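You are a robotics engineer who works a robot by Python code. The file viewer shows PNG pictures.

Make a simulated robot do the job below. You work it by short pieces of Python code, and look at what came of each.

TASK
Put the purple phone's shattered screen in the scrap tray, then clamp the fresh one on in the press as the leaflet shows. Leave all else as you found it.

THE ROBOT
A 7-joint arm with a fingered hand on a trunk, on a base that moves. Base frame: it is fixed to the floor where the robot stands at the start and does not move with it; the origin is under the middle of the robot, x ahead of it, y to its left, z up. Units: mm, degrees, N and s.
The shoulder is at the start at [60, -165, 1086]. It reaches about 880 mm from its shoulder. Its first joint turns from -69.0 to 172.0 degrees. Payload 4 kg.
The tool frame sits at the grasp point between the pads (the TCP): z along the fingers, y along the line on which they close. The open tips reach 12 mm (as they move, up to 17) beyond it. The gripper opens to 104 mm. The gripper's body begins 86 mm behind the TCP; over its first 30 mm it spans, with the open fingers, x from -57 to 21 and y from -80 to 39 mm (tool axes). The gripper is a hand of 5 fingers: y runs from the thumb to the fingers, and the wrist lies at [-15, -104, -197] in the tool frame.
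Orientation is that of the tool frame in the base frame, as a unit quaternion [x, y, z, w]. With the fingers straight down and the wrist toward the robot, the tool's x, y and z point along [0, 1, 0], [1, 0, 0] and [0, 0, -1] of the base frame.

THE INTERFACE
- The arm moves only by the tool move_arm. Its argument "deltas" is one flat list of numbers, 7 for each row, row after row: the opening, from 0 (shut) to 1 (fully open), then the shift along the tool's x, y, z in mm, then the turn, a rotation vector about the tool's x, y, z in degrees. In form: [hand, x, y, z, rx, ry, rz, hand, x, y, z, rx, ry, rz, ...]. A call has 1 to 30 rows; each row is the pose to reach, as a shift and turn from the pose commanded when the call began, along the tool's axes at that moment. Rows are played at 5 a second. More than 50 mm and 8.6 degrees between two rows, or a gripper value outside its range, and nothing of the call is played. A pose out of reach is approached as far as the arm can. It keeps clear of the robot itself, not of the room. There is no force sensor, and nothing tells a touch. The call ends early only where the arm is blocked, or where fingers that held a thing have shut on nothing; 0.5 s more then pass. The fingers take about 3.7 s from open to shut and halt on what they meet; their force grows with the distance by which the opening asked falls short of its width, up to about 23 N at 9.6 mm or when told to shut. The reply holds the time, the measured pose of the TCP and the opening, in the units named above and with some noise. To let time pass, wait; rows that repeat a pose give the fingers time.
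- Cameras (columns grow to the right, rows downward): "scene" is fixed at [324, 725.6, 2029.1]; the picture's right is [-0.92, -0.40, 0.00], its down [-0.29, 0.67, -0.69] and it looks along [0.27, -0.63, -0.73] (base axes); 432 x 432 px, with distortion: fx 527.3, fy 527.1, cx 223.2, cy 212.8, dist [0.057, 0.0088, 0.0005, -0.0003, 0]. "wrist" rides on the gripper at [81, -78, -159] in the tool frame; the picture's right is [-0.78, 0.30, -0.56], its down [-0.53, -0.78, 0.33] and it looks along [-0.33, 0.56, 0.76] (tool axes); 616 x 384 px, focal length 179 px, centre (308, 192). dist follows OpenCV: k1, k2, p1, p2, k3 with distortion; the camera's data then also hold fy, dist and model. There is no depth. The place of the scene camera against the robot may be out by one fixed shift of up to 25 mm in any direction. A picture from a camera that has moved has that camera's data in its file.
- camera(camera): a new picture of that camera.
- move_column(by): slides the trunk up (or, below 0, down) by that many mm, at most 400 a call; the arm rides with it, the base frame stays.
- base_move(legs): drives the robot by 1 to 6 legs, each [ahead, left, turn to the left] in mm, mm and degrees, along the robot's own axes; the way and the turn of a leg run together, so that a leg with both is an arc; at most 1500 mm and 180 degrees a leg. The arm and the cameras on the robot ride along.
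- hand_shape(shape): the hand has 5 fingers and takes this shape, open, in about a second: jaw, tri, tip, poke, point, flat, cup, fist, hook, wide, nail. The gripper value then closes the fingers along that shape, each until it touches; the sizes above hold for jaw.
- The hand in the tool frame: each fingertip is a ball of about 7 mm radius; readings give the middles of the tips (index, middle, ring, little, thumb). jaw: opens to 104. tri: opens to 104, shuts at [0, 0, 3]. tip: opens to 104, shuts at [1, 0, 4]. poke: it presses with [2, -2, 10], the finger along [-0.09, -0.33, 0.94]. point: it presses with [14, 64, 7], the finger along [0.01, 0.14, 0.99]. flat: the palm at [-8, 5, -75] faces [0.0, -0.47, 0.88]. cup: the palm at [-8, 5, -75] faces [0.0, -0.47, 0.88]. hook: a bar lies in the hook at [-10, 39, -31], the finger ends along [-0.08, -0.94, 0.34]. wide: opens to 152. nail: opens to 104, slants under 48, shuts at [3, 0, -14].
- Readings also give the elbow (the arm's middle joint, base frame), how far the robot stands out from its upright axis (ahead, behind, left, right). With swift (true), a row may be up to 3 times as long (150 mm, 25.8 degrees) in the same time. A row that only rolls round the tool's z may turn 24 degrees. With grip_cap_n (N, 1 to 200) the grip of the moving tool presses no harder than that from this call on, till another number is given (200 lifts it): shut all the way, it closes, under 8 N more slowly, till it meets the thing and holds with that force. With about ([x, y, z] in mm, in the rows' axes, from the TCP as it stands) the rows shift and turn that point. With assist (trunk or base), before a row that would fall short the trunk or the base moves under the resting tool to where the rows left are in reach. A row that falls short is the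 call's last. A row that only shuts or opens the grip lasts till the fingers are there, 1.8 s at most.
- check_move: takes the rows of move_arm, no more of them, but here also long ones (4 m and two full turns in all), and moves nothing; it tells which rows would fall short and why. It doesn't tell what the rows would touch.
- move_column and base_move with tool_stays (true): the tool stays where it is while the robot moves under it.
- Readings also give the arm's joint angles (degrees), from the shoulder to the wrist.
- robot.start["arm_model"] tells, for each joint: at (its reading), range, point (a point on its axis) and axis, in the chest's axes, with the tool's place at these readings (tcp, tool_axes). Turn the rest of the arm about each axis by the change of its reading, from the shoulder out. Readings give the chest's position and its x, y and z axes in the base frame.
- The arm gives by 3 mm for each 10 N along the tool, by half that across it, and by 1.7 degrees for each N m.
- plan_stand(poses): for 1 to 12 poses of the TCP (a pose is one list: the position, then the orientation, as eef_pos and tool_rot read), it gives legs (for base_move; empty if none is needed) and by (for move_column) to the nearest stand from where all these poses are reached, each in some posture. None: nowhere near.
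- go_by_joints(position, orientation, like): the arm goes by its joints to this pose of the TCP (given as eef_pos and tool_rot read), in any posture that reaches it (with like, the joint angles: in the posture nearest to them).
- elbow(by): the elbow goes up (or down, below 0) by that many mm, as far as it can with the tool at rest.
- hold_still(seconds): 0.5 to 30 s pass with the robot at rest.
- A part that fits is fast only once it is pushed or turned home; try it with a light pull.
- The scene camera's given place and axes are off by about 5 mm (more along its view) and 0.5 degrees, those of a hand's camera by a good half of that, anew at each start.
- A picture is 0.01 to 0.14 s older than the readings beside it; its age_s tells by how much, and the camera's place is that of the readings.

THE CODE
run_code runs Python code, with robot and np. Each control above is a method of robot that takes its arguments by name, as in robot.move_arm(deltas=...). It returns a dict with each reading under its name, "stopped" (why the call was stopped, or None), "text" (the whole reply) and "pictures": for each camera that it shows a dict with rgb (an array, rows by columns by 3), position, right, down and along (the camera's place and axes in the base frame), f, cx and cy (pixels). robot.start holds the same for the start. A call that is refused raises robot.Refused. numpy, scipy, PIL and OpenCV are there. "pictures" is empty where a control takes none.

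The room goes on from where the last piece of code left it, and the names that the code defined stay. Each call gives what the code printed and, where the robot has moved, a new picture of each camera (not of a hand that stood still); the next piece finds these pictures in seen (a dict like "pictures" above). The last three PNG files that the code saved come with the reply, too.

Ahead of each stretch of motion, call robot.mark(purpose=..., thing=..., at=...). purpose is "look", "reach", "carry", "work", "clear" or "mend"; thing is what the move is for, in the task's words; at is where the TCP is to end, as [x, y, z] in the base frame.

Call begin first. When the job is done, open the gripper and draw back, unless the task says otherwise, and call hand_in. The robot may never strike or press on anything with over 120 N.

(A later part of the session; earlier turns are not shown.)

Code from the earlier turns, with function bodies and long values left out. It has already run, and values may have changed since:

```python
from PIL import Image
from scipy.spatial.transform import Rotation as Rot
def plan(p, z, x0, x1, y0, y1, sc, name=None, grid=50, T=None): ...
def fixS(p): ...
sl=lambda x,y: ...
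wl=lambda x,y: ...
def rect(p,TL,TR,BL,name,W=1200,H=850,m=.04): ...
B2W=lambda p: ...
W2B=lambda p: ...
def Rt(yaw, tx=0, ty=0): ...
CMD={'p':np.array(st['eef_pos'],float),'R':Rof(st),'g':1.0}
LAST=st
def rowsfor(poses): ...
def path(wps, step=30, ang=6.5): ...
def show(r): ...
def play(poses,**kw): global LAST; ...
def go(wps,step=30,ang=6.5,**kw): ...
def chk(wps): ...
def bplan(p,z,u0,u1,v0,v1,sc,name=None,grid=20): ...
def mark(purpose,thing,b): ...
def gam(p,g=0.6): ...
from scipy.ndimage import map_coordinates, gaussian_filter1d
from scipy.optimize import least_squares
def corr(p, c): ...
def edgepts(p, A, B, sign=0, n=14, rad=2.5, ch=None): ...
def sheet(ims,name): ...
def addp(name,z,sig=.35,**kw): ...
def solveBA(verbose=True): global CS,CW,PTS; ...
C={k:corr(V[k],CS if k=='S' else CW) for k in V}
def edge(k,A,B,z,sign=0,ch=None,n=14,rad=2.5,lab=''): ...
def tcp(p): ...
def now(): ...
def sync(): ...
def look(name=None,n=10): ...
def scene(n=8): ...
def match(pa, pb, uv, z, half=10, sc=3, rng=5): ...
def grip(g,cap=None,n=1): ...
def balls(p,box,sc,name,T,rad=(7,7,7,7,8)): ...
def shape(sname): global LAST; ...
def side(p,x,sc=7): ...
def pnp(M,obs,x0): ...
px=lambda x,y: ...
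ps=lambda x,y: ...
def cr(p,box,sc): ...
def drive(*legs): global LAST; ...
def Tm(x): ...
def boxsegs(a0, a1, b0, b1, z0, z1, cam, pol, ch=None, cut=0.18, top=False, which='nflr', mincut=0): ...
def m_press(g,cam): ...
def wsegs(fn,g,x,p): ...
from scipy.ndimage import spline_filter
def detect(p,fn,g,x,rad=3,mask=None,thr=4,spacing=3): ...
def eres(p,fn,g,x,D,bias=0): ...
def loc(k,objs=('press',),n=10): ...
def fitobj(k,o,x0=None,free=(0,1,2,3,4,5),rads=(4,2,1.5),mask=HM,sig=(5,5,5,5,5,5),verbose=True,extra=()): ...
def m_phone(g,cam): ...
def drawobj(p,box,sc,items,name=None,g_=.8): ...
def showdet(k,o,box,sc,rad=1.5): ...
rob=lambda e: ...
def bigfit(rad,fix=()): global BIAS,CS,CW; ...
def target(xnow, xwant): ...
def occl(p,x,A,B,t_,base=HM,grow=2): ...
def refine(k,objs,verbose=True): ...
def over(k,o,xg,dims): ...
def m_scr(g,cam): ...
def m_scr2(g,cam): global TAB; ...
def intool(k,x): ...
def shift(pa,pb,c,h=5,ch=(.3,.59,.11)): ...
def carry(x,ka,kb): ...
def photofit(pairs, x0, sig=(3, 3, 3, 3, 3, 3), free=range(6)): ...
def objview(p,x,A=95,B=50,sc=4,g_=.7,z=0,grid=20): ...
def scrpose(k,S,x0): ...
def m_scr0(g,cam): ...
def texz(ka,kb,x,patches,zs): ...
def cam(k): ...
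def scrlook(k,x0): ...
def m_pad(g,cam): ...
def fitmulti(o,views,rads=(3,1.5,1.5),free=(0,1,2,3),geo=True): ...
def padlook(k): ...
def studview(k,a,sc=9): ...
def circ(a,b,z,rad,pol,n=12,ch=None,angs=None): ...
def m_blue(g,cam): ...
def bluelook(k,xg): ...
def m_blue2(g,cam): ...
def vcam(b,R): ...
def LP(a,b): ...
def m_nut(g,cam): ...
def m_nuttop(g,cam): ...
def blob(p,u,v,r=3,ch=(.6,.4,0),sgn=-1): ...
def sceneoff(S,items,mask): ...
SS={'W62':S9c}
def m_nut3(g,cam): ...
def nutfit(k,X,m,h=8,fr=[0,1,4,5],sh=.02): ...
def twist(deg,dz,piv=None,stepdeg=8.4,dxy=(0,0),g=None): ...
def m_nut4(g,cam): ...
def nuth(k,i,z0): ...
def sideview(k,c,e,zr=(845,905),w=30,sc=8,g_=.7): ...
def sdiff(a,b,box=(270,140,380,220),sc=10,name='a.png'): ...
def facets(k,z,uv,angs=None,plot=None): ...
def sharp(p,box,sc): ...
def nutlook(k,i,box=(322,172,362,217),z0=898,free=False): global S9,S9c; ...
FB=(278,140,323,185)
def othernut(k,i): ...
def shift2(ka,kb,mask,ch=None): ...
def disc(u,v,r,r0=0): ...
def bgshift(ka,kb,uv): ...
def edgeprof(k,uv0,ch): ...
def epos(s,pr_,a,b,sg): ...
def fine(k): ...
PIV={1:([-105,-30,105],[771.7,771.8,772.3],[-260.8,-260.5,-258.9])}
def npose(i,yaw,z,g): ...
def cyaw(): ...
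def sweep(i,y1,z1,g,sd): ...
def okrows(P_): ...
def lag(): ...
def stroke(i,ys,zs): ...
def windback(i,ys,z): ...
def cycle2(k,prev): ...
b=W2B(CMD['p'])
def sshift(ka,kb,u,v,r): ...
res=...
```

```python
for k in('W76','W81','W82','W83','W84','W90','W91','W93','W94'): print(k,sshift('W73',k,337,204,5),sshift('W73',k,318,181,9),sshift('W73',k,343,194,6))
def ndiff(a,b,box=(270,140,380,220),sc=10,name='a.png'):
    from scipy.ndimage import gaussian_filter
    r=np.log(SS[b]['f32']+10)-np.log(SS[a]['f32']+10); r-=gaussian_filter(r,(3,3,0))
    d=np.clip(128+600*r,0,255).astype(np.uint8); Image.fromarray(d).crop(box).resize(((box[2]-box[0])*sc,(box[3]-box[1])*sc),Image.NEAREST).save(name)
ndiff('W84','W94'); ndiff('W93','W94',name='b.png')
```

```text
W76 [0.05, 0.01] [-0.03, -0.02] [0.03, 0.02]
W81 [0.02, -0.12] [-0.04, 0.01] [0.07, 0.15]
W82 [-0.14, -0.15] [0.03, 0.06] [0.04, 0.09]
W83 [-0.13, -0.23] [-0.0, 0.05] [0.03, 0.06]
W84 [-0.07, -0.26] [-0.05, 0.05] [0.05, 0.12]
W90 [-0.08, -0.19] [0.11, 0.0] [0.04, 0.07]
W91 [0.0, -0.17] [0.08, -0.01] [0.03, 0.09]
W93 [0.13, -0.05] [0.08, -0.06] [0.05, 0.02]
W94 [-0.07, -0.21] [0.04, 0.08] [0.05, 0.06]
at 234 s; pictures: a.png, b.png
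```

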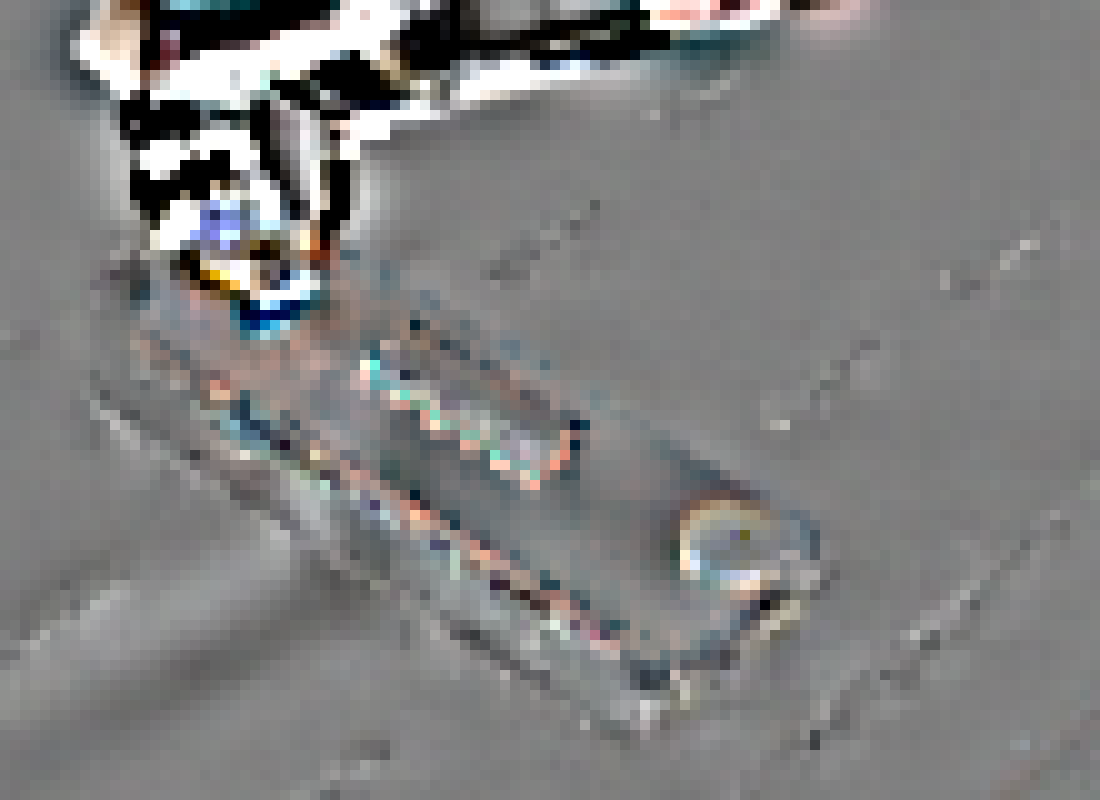

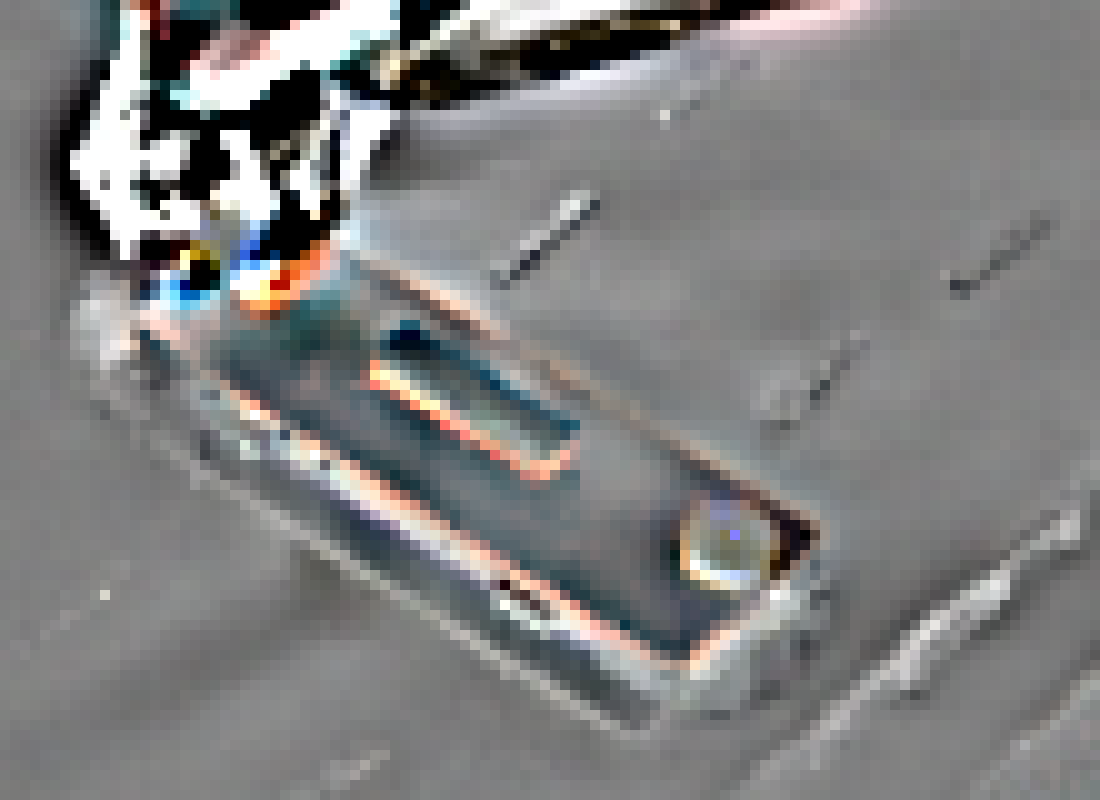

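```python
res=stroke(1,(-81,-147),(896.4,896.3)); print(res)
nutlook('W95',1,FB); print(sshift('W73','W95',337,204,5))
sheet([sharp(C[q],(275,190,335,255),10) for q in('W91','W95')],'c.png'); ndiff('W91','W95',name='b.png')
```

```text
t 236.1 stopped None | bench [ 770.6 -259.7  897.8] cmd [ 771.5 -259.6  896.4] roterr [-0.1  0.1  0.1] grip 20.5
  joints [109.7, 47.5, -119.9, 81.5, 76.2, -102.2, 130.9] elbow [344.1, -540.6, 1160.4] trunk [-582.0, 328.0] base [55.9, -132.8, -0.9]
  tips [[7.0, 17.9, 2.5], [-10.5, 16.1, 3.1], [-24.3, -5.5, -65.3], [-37.2, -5.9, -71.2], [-0.8, -18.5, 3.1]]
t 237.7 stopped None | bench [ 773.7 -258.8  897.3] cmd [ 772.7 -259.9  896.3] roterr [0.  0.3 0.2] grip 20.5
  joints [104.4, 29.2, -136.1, 37.4, 119.4, -115.0, 165.6] elbow [408.2, -454.6, 1149.3] trunk [-582.0, 328.0] base [55.9, -132.7, -0.9]
  tips [[9.6, 16.6, 3.5], [-7.6, 16.8, 3.5], [-25.4, -4.0, -65.4], [-37.2, -5.9, -71.2], [-1.7, -17.2, 1.6]]
free
tcp(cam) [ 773.6 -257.9  897.5] err [0.9 2.  1.2] rot [-0.04, 0.23, 0.09]
W95 dv [-1.0, 1.08, -0.42, 0.03, -0.04, 0.0] [('press', 21, 0.17), ('blue2', 11, 0.41)] 
  TCP [774.97, -257.55, 896.86] err [2.23, 2.35, 0.56] rot [-0.05, 0.27, 0.07]
n4 [13.35, 12.0, 2.5] [772.53, -259.21, 897.18, 0.0, 0.0, 0.0] sd [0.1, 4.0, 4.0, 0.2, 0.11] [(17, 0.25)]
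px [304.56, 222.46] on stud axis [772.36, -259.17, 896.94] stud [772.52, -258.24, 896.05]
W95 yaw -146.9 amp 0.069 vertex phase tool 13.8 [13. 15. 23.] bench 16.9
[-0.04, -0.21]
at 238 s; pictures: scene, wrist, a.png, c.png, b.png
```

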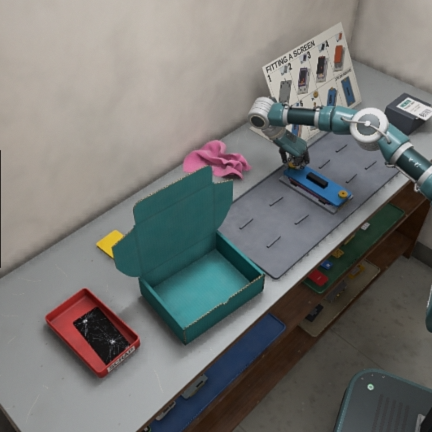

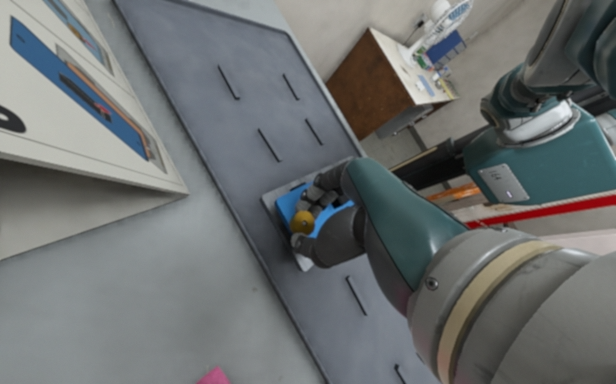

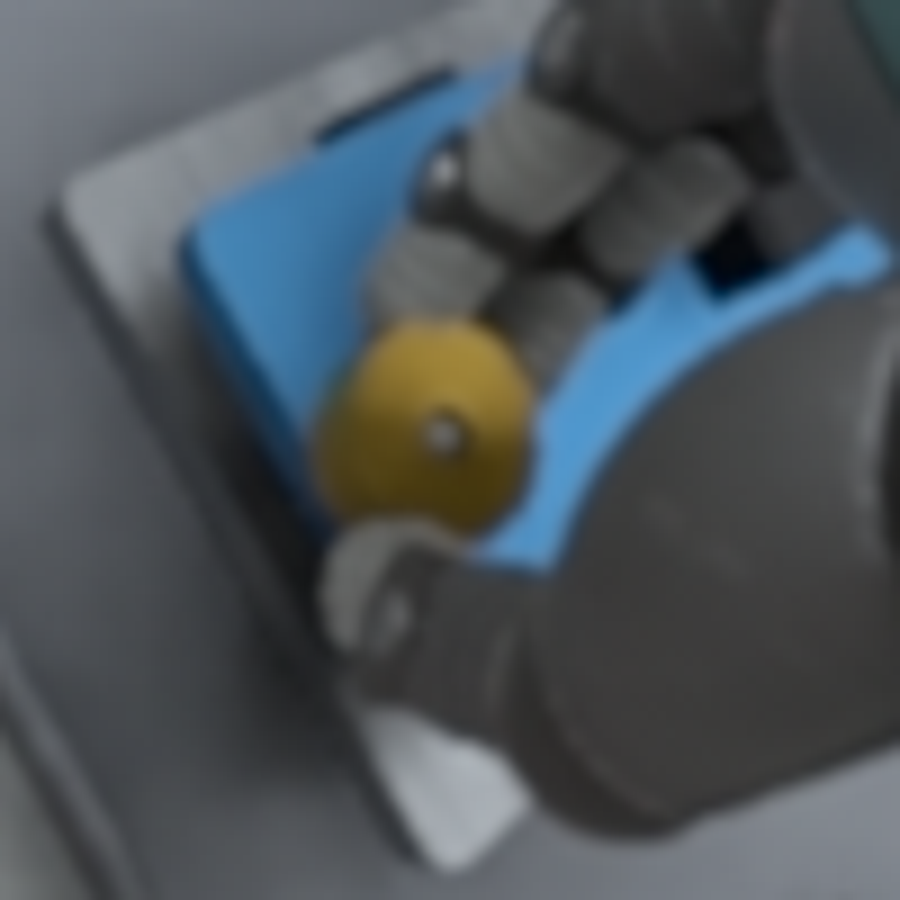

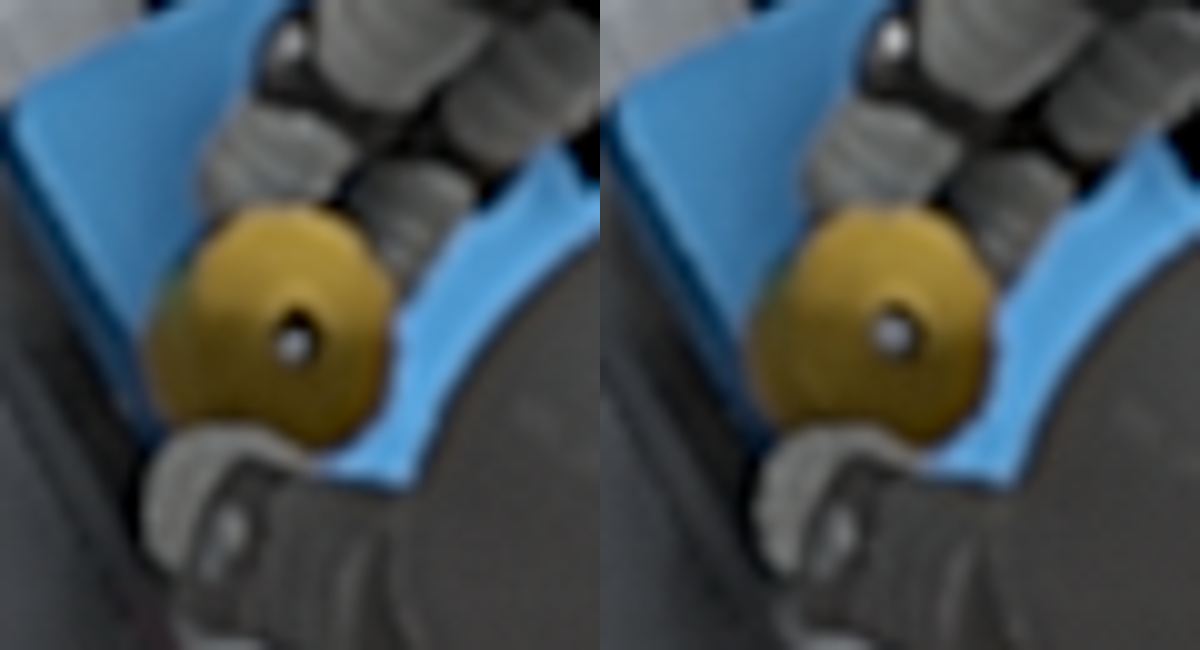

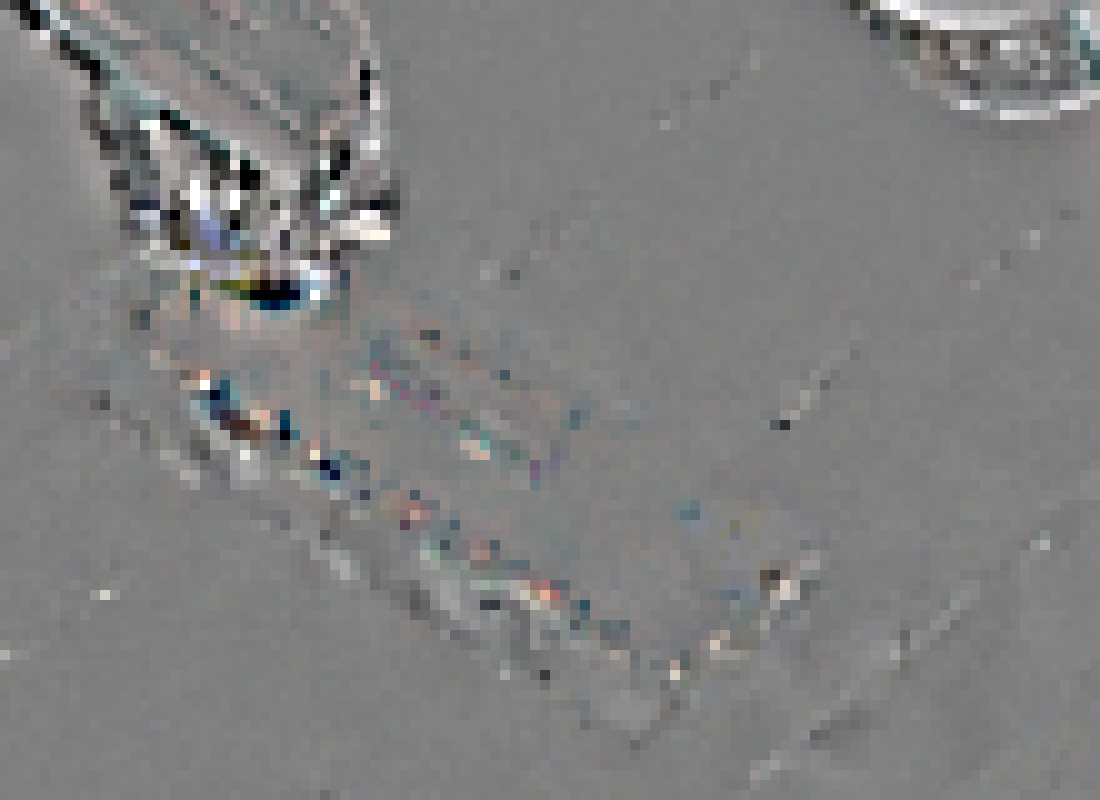

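```python
PIV[0]=([-105,-30,60,120],[578.0,578.0,578.5,578.7],[-261.4,-261.2,-260.3,-259.9])
def transfer(i,y1,z1,g=0.38,sd=8.4,zt=919):
    y0=cyaw(); c0=W2B(CMD['p']); pe,Re,_=npose(i,y1,z1,g); c1=W2B(pe); n=max(12,int(np.ceil(abs(y1-y0)/sd))); o=[]
    for j in range(1,n+1):
        s=np.clip((j-3)/(n-6),0,1); s=s*s*(3-2*s)
        z=np.interp(j,[0,3,4,n-4,n-3,n],[c0[2],zt-2,zt,zt,zt-2,z1]); o.append((B2W([*(c0+(c1-c0)*s)[:2],z]),Rt(y0+(y1-y0)*j/n,-1,.5),g))
    return o
for y1 in (150,120,90):
    P_=transfer(0,y1,898.6,sd=20); print(y1,len(P_),okrows(P_))
    for y2 in (-90,-120):
        Q_=[npose(0,y,898,0.38) for y in np.arange(y1-30,y2-1,-30)]; print('   ',y2,okrows(P_+Q_))
```

```text
would fall short: row 10 (row 10: joint 3, 7 at its end (1 is at the shoulder); short by 17.0 mm and 193.0 degrees; another posture of the arm reaches the last pose; with assist the robot looks for a place from which the rows are in reach)
150 15 False
would fall short: row 10, 19, 20, 21, 22, 23 (row 10: joint 3, 7 at its end (1 is at the shoulder); short by 17.0 mm and 193.0 degrees; another posture of the arm reaches the last pose; with assist the robot looks for a place from which the rows are in reach)
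    -90 False
would fall short: row 10, 19, 20, 21, 22, 23, 24 (row 10: joint 3, 7 at its end (1 is at the shoulder); short by 17.0 mm and 193.0 degrees; another posture of the arm reaches the last pose; with assist the robot looks for a place from which the rows are in reach)
    -120 False
would fall short: row 10 (row 10: joint 3, 7 at its end (1 is at the shoulder); short by 15.0 mm and 205.0 degrees; another posture of the arm reaches the last pose; with assist the robot looks for a place from which the rows are in reach)
120 14 False
would fall short: row 10, 17, 18, 19, 20, 21 (row 10: joint 3, 7 at its end (1 is at the shoulder); short by 15.0 mm and 205.0 degrees; another posture of the arm reaches the last pose; with assist the robot looks for a place from which the rows are in reach)
    -90 False
would fall short: row 10, 17, 18, 19, 20, 21, 22 (row 10: joint 3, 7 at its end (1 is at the shoulder); short by 15.0 mm and 205.0 degrees; another posture of the arm reaches the last pose; with assist the robot looks for a place from which the rows are in reach)
    -120 False
would fall short: row 10 (row 10: joint 3, 7 at its end (1 is at the shoulder); short by 5.0 mm and 205.0 degrees; another posture of the arm reaches the last pose; with assist the robot looks for a place from which the rows are in reach)
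90 12 False
would fall short: row 10, 14, 15, 16, 17, 18 (row 10: joint 3, 7 at its end (1 is at the shoulder); short by 5.0 mm and 205.0 degrees; another posture of the arm reaches the last pose; with assist the robot looks for a place from which the rows are in reach)
    -90 False
would fall short: row 10, 14, 15, 16, 17, 18, 19 (row 10: joint 3, 7 at its end (1 is at the shoulder); short by 5.0 mm and 205.0 degrees; another posture of the arm reaches the last pose; with assist the robot looks for a place from which the rows are in reach)
    -120 False
at 238 s; pictures: scene, wrist
```

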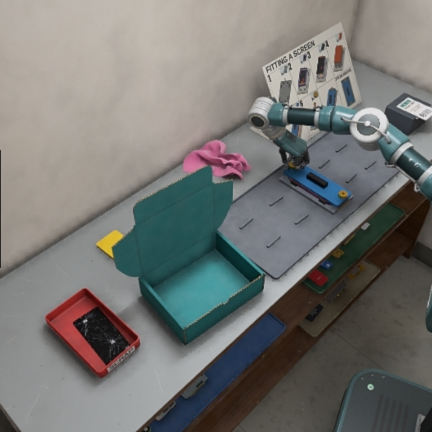

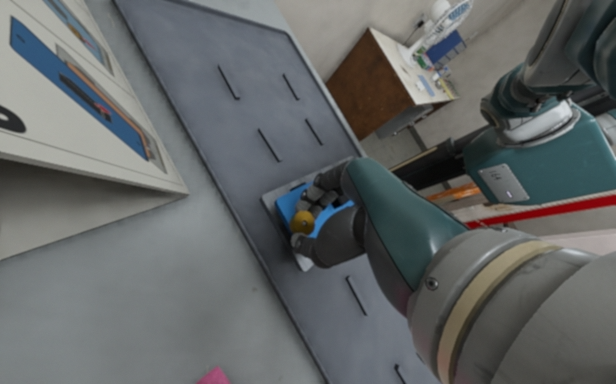

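```python
AM=robot.start['arm_model']
def fk(q):
    R=np.eye(3); t=np.zeros(3); pts=[]
    for a0,p,ax,a in zip(AM['at'],AM['point'],AM['axis'],q):
        p=np.array(p); pts.append(R@p+t); Rj=Rot.from_rotvec(np.array(ax)/np.linalg.norm(ax)*np.radians(a-a0)).as_matrix(); t=R@(p-Rj@p)+t; R=R@Rj
    cp=np.array(LAST['chest position']); cR=np.array(LAST['chest axes']).T
    return cp+cR@(R@np.array(AM['tcp'])+t),cR@R@np.array(AM['tool_axes']).T,[cp+cR@p for p in pts]
q0=np.array(LAST['joint angles']); print(fk(q0)[0],LAST['eef_pos'],fk(q0)[2][3],LAST['elbow'])
RG=np.array(AM['range'])
def ik(p,R,q,ez=None):
    def f(x):
        a,B_,pts=fk(x); return np.r_[a-p,3*Rot.from_matrix(R.T@B_).as_rotvec(degrees=True),.01*(x-q),0 if ez is None else .1*(pts[3][2]-ez)]
    so=least_squares(f,np.clip(q,RG[:,0]+.1,RG[:,1]-.1),bounds=(RG[:,0],RG[:,1])); return so.x,np.linalg.norm(so.fun[:6])
def sim(P_,q,every=2):
    for j,(p,R,g) in enumerate(P_):
        q,e=ik(p,R,q)
        if j%every==every-1 or j==len(P_)-1: yv=W2B(R[:,1]); print(W2B(p).round(0),round(np.degrees(np.arctan2(yv[1],yv[0]))),q.round(0).tolist(),round(e,1),fk(q)[2][3].round(0))
    return q
P1=sweep(1,45,919,0.38,15)
save=dict(CMD); CMD['p'],CMD['R'],CMD['g']=P1[-1]; P2=path([(npose(0,120,919,.38)[0],Rt(120,-1,.5),.38),(npose(0,120,898.6,.38)[0],None,.38)],30,8.4); CMD.update(save)
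q=sim(P1+P2,q0); print(okrows(P1+P2))
Q_=[npose(0,y,898,0.38) for y in np.arange(105,-106,-15)]
print('same branch'); sim(Q_,q)
print(okrows(P1[1::2]+P1[-1:]+P2+Q_[1:-1:2]))
for ez in (1100,1050,1000,970): q,e=ik(P2[-1][0],P2[-1][1],q,ez); print(ez,q.round(0),round(e,1),fk(q)[2][3].round(0))
sim(Q_,q)
```

```text
[ 624.3 -519.5  899.7] [625.9, -523.2, 897.3] [ 411.  -454.  1147.4] [408.2, -454.6, 1149.3]
[ 772. -260.  900.] -117 [112.0, 34.0, -138.0, 58.0, 106.0, -105.0, 149.0] 0.0 [ 388. -477. 1182.]
[ 772. -260.  903.] -88 [120.0, 39.0, -141.0, 77.0, 93.0, -94.0, 135.0] 0.0 [ 356. -505. 1208.]
[ 771. -260.  907.] -58 [127.0, 47.0, -143.0, 92.0, 79.0, -82.0, 117.0] 0.0 [ 314. -540. 1218.]
[ 771. -260.  910.] -29 [133.0, 57.0, -145.0, 100.0, 69.0, -67.0, 94.0] 0.0 [ 264. -578. 1207.]
[ 771. -260.  914.] 1 [137.0, 67.0, -146.0, 101.0, 72.0, -51.0, 59.0] 0.0 [ 222. -606. 1180.]
[ 771. -261.  917.] 30 [133.0, 72.0, -139.0, 94.0, 97.0, -44.0, 8.0] 0.0 [ 207. -617. 1155.]
[ 750. -261.  919.] 53 [127.0, 75.0, -131.0, 89.0, 117.0, -51.0, -29.0] 0.0 [ 203. -621. 1139.]
[ 708. -261.  919.] 70 [127.0, 78.0, -128.0, 91.0, 124.0, -59.0, -47.0] 0.0 [ 186. -627. 1127.]
[ 665. -261.  919.] 87 [127.0, 80.0, -127.0, 94.0, 129.0, -68.0, -61.0] 0.0 [ 176. -630. 1120.]
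[ 622. -261.  919.] 103 [127.0, 82.0, -126.0, 97.0, 131.0, -77.0, -73.0] 0.0 [ 169. -631. 1116.]
[ 580. -261.  919.] 120 [127.0, 83.0, -126.0, 102.0, 132.0, -85.0, -83.0] 0.0 [ 165. -632. 1113.]
[ 580. -261.  899.] 120 [125.0, 83.0, -127.0, 102.0, 132.0, -83.0, -85.0] 0.0 [ 166. -632. 1111.]
would fall short: row 13, 14, 15, 16, 17, 18, 19, 20, 21, 22, 23 (row 13: joint 3, 6 at its end (1 is at the shoulder); short by 3.0 mm and 163.0 degrees; another posture of the arm reaches the last pose; with assist the robot looks for a place from which the rows are in reach)
False
same branch
[ 579. -261.  898.] 90 [127.0, 95.0, -124.0, 112.0, 120.0, -71.0, -55.0] 0.0 [ 109. -637. 1072.]
[ 578. -261.  898.] 60 [127.0, 103.0, -120.0, 123.0, 99.0, -63.0, -19.0] 0.0 [  67. -631. 1043.]
[ 577. -261.  898.] 30 [126.0, 106.0, -119.0, 134.0, 74.0, -65.0, 24.0] 0.0 [  56. -628. 1035.]
[ 577. -261.  898.] 0 [126.0, 98.0, -122.0, 141.0, 56.0, -80.0, 67.0] 0.0 [  91. -635. 1060.]
[ 577. -261.  898.] -30 [124.0, 83.0, -123.0, 141.0, 56.0, -98.0, 106.0] 0.0 [ 165. -633. 1110.]
[ 577. -260.  898.] -60 [120.0, 70.0, -122.0, 133.0, 70.0, -110.0, 139.0] 0.0 [ 232. -611. 1144.]
[ 578. -260.  898.] -90 [117.0, 62.0, -121.0, 122.0, 87.0, -115.0, 165.0] 0.0 [ 270. -592. 1156.]
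[ 578. -260.  898.] -105 [136.0, 50.0, -147.0, 115.0, 104.0, -100.0, 172.0] 4.5 [ 283. -552. 1236.]
would fall short: row 7, 8, 9, 10, 11, 12, 13, 14, 15, 16, 17, 18, 19, 20 (row 7: joint 3, 6 at its end (1 is at the shoulder); short by 3.0 mm and 163.0 degrees; another posture of the arm reaches the last pose; with assist the robot looks for a place from which the rows are in reach)
False
1100 [ 112.   84. -112.  102.  130.  -84.  -84.] 0.0 [ 165. -633. 1100.]
1050 [ 44.  81. -38. 102. 123. -92. -78.] 0.0 [ 168. -631. 1051.]
1000 [  27.   72.  -13.  102.  116. -100.  -73.] 0.0 [ 177. -620. 1000.]
970 [  24.   67.   -5.  102.  112. -106.  -71.] 0.0 [ 186. -609.  970.]
[ 579. -261.  898.] 90 [4.0, 64.0, 18.0, 112.0, 103.0, -94.0, -46.0] 0.0 [ 138. -606.  946.]
[ 578. -261.  898.] 60 [-6.0, 57.0, 31.0, 123.0, 86.0, -90.0, -18.0] 0.0 [ 110. -589.  912.]
[ 577. -261.  898.] 30 [-8.0, 54.0, 32.0, 134.0, 65.0, -92.0, 14.0] 0.0 [ 103. -578.  896.]
[ 577. -261.  898.] 0 [-0.0, 56.0, 20.0, 141.0, 46.0, -104.0, 47.0] 0.0 [ 128. -582.  901.]
[ 577. -261.  898.] -30 [23.0, 71.0, -15.0, 141.0, 45.0, -115.0, 91.0] 0.0 [ 174. -618.  989.]
[ 577. -260.  898.] -60 [105.0, 72.0, -105.0, 133.0, 67.0, -115.0, 137.0] 0.0 [ 232. -615. 1114.]
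[ 578. -260.  898.] -90 [117.0, 62.0, -121.0, 122.0, 87.0, -115.0, 165.0] 0.0 [ 270. -592. 1156.]
[ 578. -260.  898.] -105 [136.0, 50.0, -147.0, 115.0, 104.0, -100.0, 172.0] 4.5 [ 283. -552. 1236.]
at 238 s; pictures: scene, wrist
```

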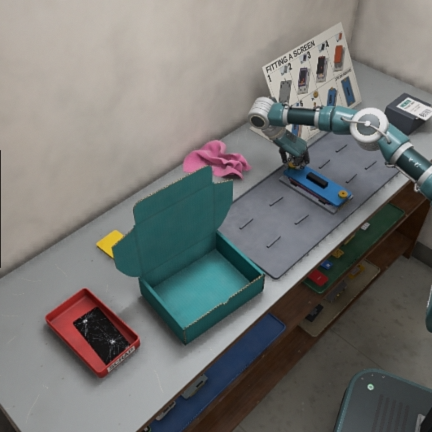

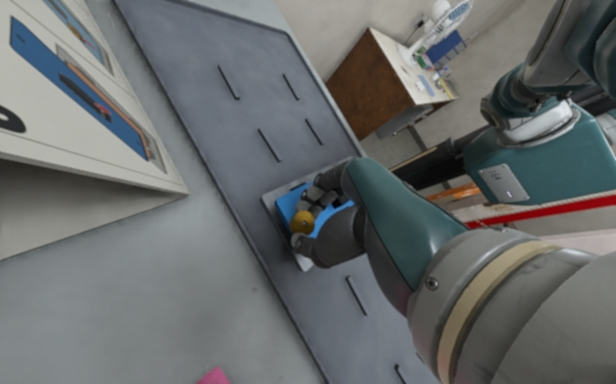

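```python
mark('clear','second nut',[771,-260,919])
grip(0.38)
P_=sweep(1,-30,919,0.38,15)
if okrows(P_): play(P_)
mark('reach','first nut',[580,-261,899])
pe,Re,_=npose(0,120,899.0,.38); pu=pe.copy(); pu[2]=919
P_=path([(B2W([745,-260,921]),Rt(20,-1,.5),.38),(pu,Rt(104,-1,.5),.38),(pe,Re,.38,10)],30,8.45); print(len(P_))
if okrows(P_):
    play(P_); NBX=(322,172,367,217); nutlook('W96',0,NBX)
else: sim(P_,np.array(LAST['joint angles']))
```

```text
t 239.3 stopped None | bench [ 773.3 -260.6  897.2] cmd [ 772.7 -259.9  896.3] roterr [-0.  0. -0.] grip 40.1
  joints [104.2, 29.1, -135.9, 36.9, 119.3, -115.3, 165.2] elbow [410.8, -455.1, 1147.2] trunk [-582.0, 328.0] base [56.0, -132.8, -0.9]
  tips [[8.3, 26.6, 4.4], [-8.4, 27.4, 3.9], [-25.1, -7.0, -56.7], [-36.0, -8.6, -62.8], [-1.4, -27.7, 2.3]]
Traceback (most recent call last):
  File "code147", line 4, in <module>
    if okrows(P_): play(P_)
                   ~~~~^^^^
  File "code6", line 38, in play
    ch=poses[i:i+30]; r=robot.move_arm(deltas=rowsfor(ch),**kw); LAST=r
                        ~~~~~~~~~~~~~~^^^^^^^^^^^^^^^^^^^^^^^^^
Refused: row 1 steps farther than a row can; nothing moved
at 239 s; pictures: scene, wrist
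```

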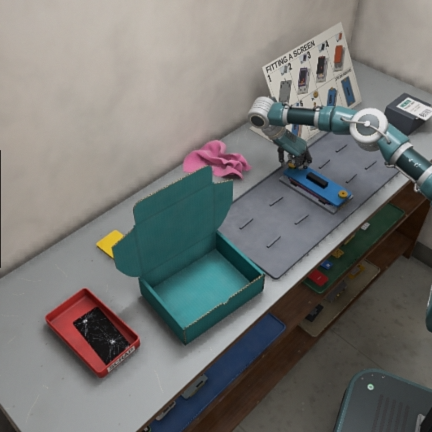

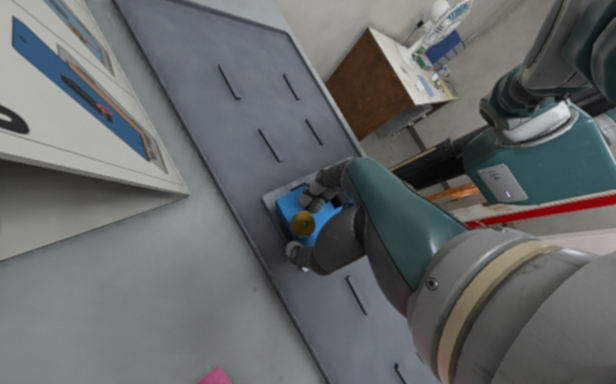

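```python
mark('clear','second nut',[771,-260,919])
P_=sweep(1,-30,919,0.38,8.4)
if okrows(P_): play(P_)
mark('reach','first nut',[580,-261,899])
pe,Re,_=npose(0,120,899.0,.38); pu=pe.copy(); pu[2]=919
P_=path([(B2W([745,-260,921]),Rt(20,-1,.5),.38),(pu,Rt(104,-1,.5),.38),(pe,Re,.38,10)],30,8.45); print(len(P_))
NBX=(322,172,367,217)
if okrows(P_):
    play(P_); nutlook('W96',0,NBX)
else: sim(P_,np.array(LAST['joint angles']))
```

```text
t 242.5 stopped None | bench [ 770.1 -260.3  919.1] cmd [ 770.8 -260.2  919. ] roterr [-0.3  0.  -0.1] grip 38.7
  joints [119.2, 63.4, -122.9, 100.7, 62.3, -78.9, 90.3] elbow [259.1, -594.7, 1157.8] trunk [-582.0, 328.0] base [55.9, -132.8, -0.9]
  tips [[8.3, 26.6, 4.4], [-9.1, 26.4, 4.3], [-25.2, -7.3, -54.7], [-34.9, -8.9, -61.4], [-1.4, -27.7, 2.3]]
18
t 246.7 stopped None | bench [ 579.4 -262.6  899.4] cmd [ 579.6 -260.8  899. ] roterr [-0.2 -0.2 -0. ] grip 38.7
  joints [112.1, 83.5, -112.4, 102.5, 129.9, -83.9, -83.2] elbow [166.2, -632.8, 1101.4] trunk [-582.0, 328.0] base [55.9, -132.8, -0.9]
  tips [[8.3, 26.6, 4.4], [-9.1, 26.4, 4.3], [-25.2, -7.3, -54.7], [-34.9, -8.9, -61.4], [-1.4, -27.7, 2.3]]
tcp(cam) [ 579.3 -262.7  900.3] err [-0.3 -1.9  1.3] rot [-0.13, -0.14, 0.04]
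W96 dv [-0.46, 2.08, 1.64, -0.05, 0.09, -0.09] [('press', 36, 0.14), ('blue2', 75, 0.22)] 
  TCP [581.1, -262.62, 898.21] err [1.55, -1.84, -0.79] rot [-0.11, -0.28, 0.03]
n4 [13.34, 12.0, 2.5] [578.56, -258.94, 898.53, 0.0, 0.0, 0.0] sd [0.1, 4.0, 4.0, 0.12, 0.14] [(21, 0.11)]
px [304.78, 221.1] on stud axis [578.48, -259.32, 899.13] stud [578.6, -259.35, 896.0]
W96 yaw 120.1 amp 0.031 vertex phase tool 10.8 [15. 17.  4.] bench 10.9
at 247 s; pictures: scene, wrist, a.png, b.png
```

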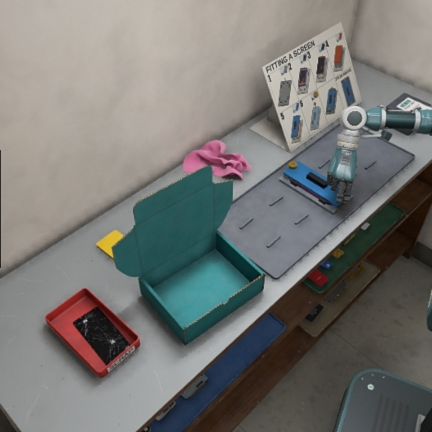

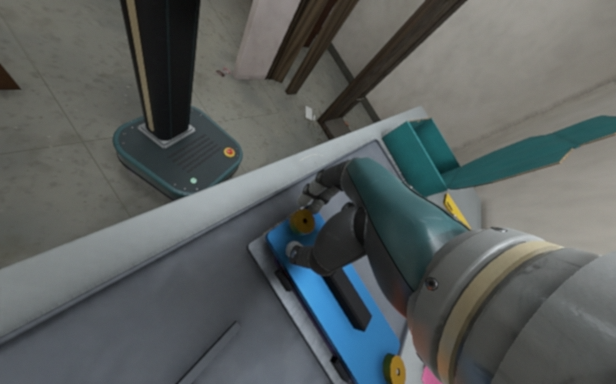

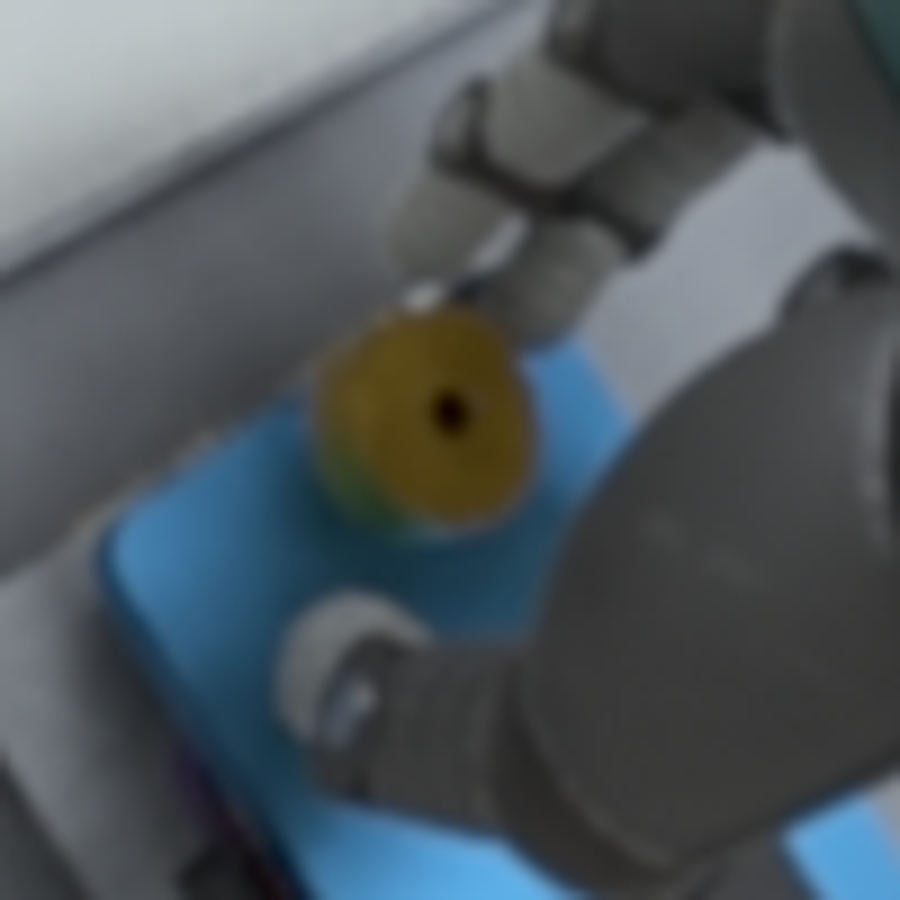

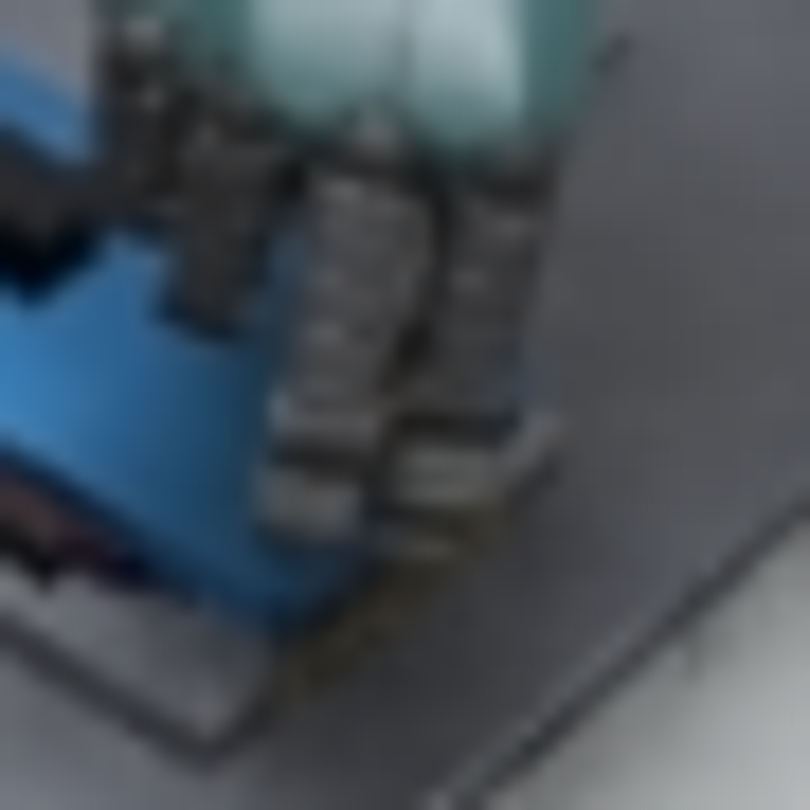

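```python
PIV[0]=([-90,-15,60,120,150],[577.5,578.6,579.0,577.5,577.0],[-261.5,-261.3,-259.4,-258.3,-258.5])
mark('work','first nut',[578,-260,897])
play([npose(0,120,898.8,0.34)]); grip(0.0,cap=18)
res=stroke(0,(0,-90),(898.2,898.0)); print(res)
print(LAST['joints allow a turn about the tool\'s z of'])
if res=='free':
    if windback(0,(0,120),898.3):
        print(LAST['joints allow a turn about the tool\'s z of'], okrows(sweep(0,150,898.3,.38,15)))
nutlook('W97',0,NBX)
```

```text
t 247.3 stopped None | bench [ 578.5 -260.6  898.3] cmd [ 578.4 -259.2  898.8] roterr [0.  0.  0.1] grip 35.6
  joints [112.0, 83.5, -112.4, 102.9, 129.8, -83.5, -82.7] elbow [166.2, -632.8, 1101.4] trunk [-582.0, 328.0] base [55.9, -132.8, -0.9]
  tips [[9.9, 22.7, 3.3], [-8.7, 23.1, 3.3], [-25.5, -6.2, -56.2], [-35.4, -8.4, -61.3], [0.3, -24.0, 2.7]]
t 248.8 stopped None | bench [ 576.2 -261.3  897.8] cmd [ 578.4 -259.2  898.8] roterr [0.  0.  0.1] grip 21.4
  joints [112.0, 83.5, -112.4, 102.9, 129.8, -83.5, -82.8] elbow [166.2, -632.8, 1101.4] trunk [-582.0, 328.0] base [55.9, -132.8, -0.9]
  tips [[8.8, 17.2, 3.2], [-9.9, 16.2, 2.9], [-25.8, -7.3, -60.8], [-36.5, -8.6, -66.8], [-0.5, -18.0, 2.9]]
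t 251.2 stopped None | bench [ 576.9 -261.4  898.7] cmd [ 577.5 -261.2  898.2] roterr [0.  0.1 0. ] grip 21.0
  joints [112.0, 96.2, -109.7, 141.5, 55.1, -77.9, 69.4] elbow [93.9, -638.9, 1078.8] trunk [-582.0, 328.0] base [56.0, -132.7, -0.9]
  tips [[8.8, 17.2, 3.2], [-9.9, 16.2, 2.9], [-24.9, -4.8, -64.9], [-37.0, -4.9, -69.9], [-0.5, -16.4, 3.1]]
t 253.3 stopped None | bench [ 577.2 -260.9  898.9] cmd [ 577.2 -260.3  898. ] roterr [ 0.   0.5 -0.2] grip 20.4
  joints [117.1, 61.9, -120.5, 122.7, 87.5, -115.1, 166.4] elbow [269.5, -593.2, 1156.4] trunk [-582.0, 328.0] base [56.0, -132.7, -0.8]
  tips [[8.4, 16.2, 3.3], [-9.9, 16.2, 2.9], [-24.9, -4.8, -64.9], [-37.0, -4.9, -69.9], [-0.8, -18.5, 3.0]]
free
[10.0, -330.0]
t 255.0 stopped None | bench [ 575.3 -262.2  898.3] cmd [ 577.2 -260.3  898. ] roterr [ 0.1 -0.1 -0.2] grip 38.8
  joints [117.1, 61.9, -120.5, 122.5, 87.9, -115.2, 166.0] elbow [270.3, -591.2, 1160.9] trunk [-582.0, 328.0] base [55.9, -132.8, -0.9]
  tips [[8.8, 26.1, 4.3], [-8.9, 26.6, 4.5], [-25.1, -6.8, -55.8], [-36.0, -8.5, -61.9], [0.1, -28.3, 3.0]]
t 256.8 stopped None | bench [ 577.6 -260.8  899.7] cmd [ 577.5 -261.2  898.3] roterr [-0.1  0.  -0.2] grip 38.8
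  joints [122.7, 96.6, -118.7, 141.5, 55.8, -79.7, 68.2] elbow [93.9, -637.2, 1066.0] trunk [-582.0, 328.0] base [55.9, -132.8, -0.9]
  tips [[8.8, 26.1, 4.3], [-8.9, 26.6, 4.5], [-24.5, -6.1, -55.1], [-36.0, -8.5, -61.9], [0.1, -28.3, 3.0]]
t 258.8 stopped None | bench [ 577.3 -258.6  898.9] cmd [ 578.4 -259.2  898.3] roterr [-0.2  0.2 -0.1] grip 38.8
  joints [121.2, 82.7, -122.5, 103.0, 131.2, -82.8, -83.5] elbow [165.1, -632.0, 1107.0] trunk [-582.0, 328.0] base [55.9, -132.8, -0.9]
  tips [[8.8, 26.1, 4.3], [-8.9, 26.6, 4.5], [-24.5, -6.1, -55.1], [-36.0, -8.5, -61.9], [0.1, -28.3, 3.0]]
[220.0, -110.0] True
tcp(cam) [ 577.8 -258.4  900.3] err [-0.6  0.8  2. ] rot [-0.28, 0.2, -0.2]
W97 dv [-0.94, 1.37, 1.3, -0.05, 0.08, -0.03] [('press', 31, 0.1), ('blue2', 75, 0.16)] 
  TCP [578.74, -258.58, 898.46] err [0.39, 0.6, 0.16] rot [-0.28, 0.1, -0.17]
n4 [13.57, 12.0, 2.5] [578.46, -259.57, 898.79, 0.0, 0.0, 0.0] sd [0.15, 4.0, 4.0, 0.15, 0.22] [(17, 0.11)]
px [303.02, 225.14] on stud axis [578.53, -259.33, 898.42] stud [578.6, -259.35, 896.0]
W97 yaw 120.3 amp 0.003 vertex phase tool 29.0 [21. 15.  3.] bench 29.4
at 259 s; pictures: scene, wrist, a.png, b.png
```

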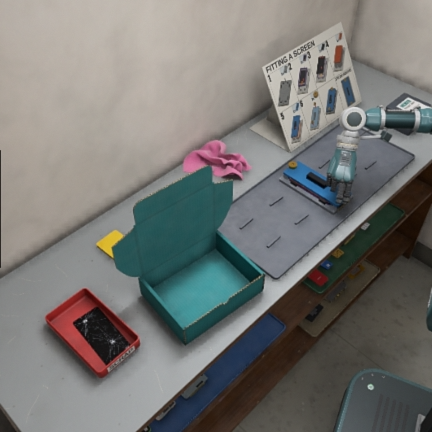

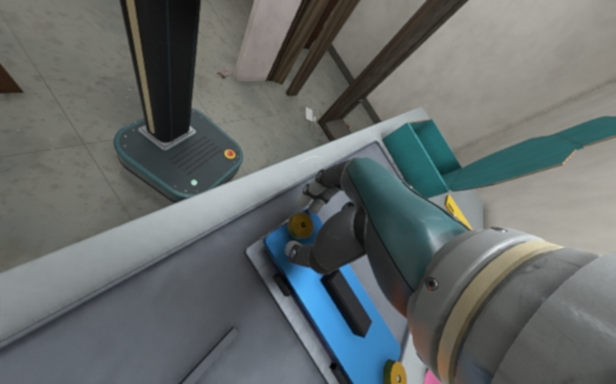

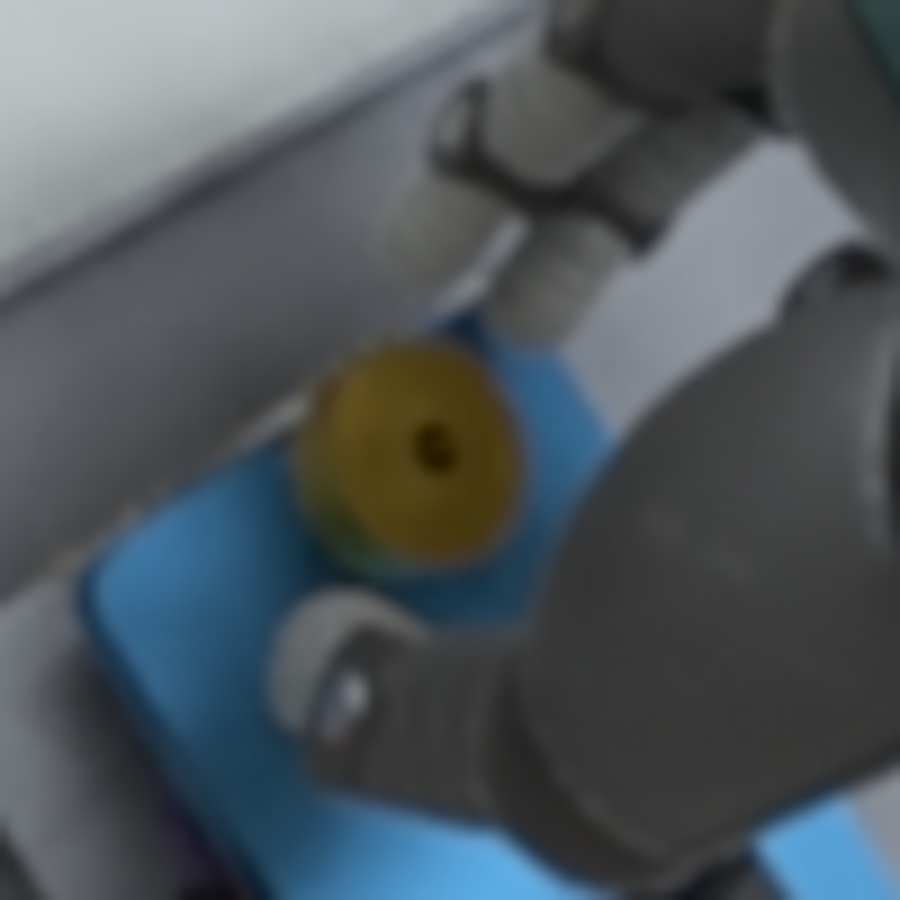

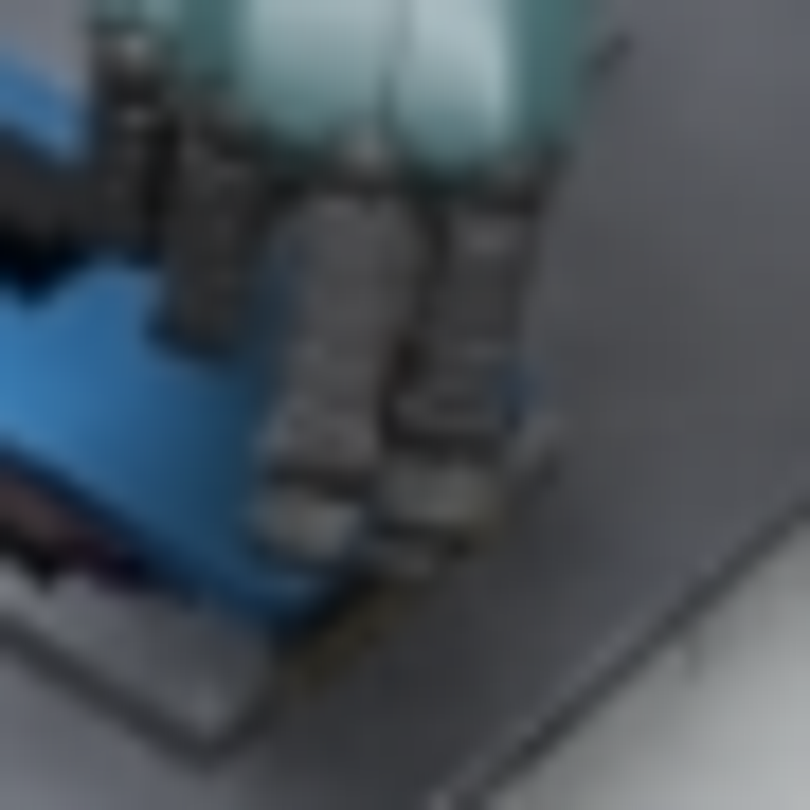

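```python
PIV[0]=([-90,-15,60,120,180],[578.0,578.6,579.0,578.2,577.8],[-261.2,-261.3,-259.6,-259.4,-259.5])
P_=sweep(0,179.5,897.8,.36,15)
if okrows(P_): play(P_)
nutlook('W98',0,NBX)
```

```text
t 260.7 stopped None | bench [ 578.7 -260.   899.4] cmd [ 579.  -259.2  897.8] roterr [-0.1  0.1 -0.1] grip 37.8
  joints [114.6, 64.7, -120.8, 96.3, 127.9, -106.2, -128.8] elbow [257.6, -601.5, 1146.0] trunk [-582.0, 328.0] base [55.9, -132.8, -0.9]
  tips [[8.8, 25.3, 4.1], [-8.3, 25.7, 4.1], [-24.5, -6.1, -55.1], [-36.0, -8.5, -61.9], [0.2, -26.7, 2.6]]
tcp(cam) [ 578.8 -257.7  899.1] err [-0.2  1.5  1.3] rot [-0.16, 0.1, -0.03]
W98 dv [-1.42, 2.0, -0.83, 0.04, -0.07, -0.08] [('press', 19, 0.09), ('blue2', 74, 0.15)] 
  TCP [581.16, -258.23, 898.13] err [2.16, 0.98, 0.33] rot [-0.13, 0.12, -0.13]
n4 [13.83, 12.0, 2.5] [578.41, -259.13, 898.46, 0.0, 0.0, 0.0] sd [0.08, 4.0, 4.0, 0.14, 0.1] [(20, 0.1)]
px [303.87, 222.23] on stud axis [578.63, -259.32, 898.84] stud [578.6, -259.35, 896.0]
W98 yaw 179.8 amp 0.058 vertex phase tool 15.8 [21. 15. 13.] bench 15.6
at 261 s; pictures: scene, wrist, a.png, b.png
```

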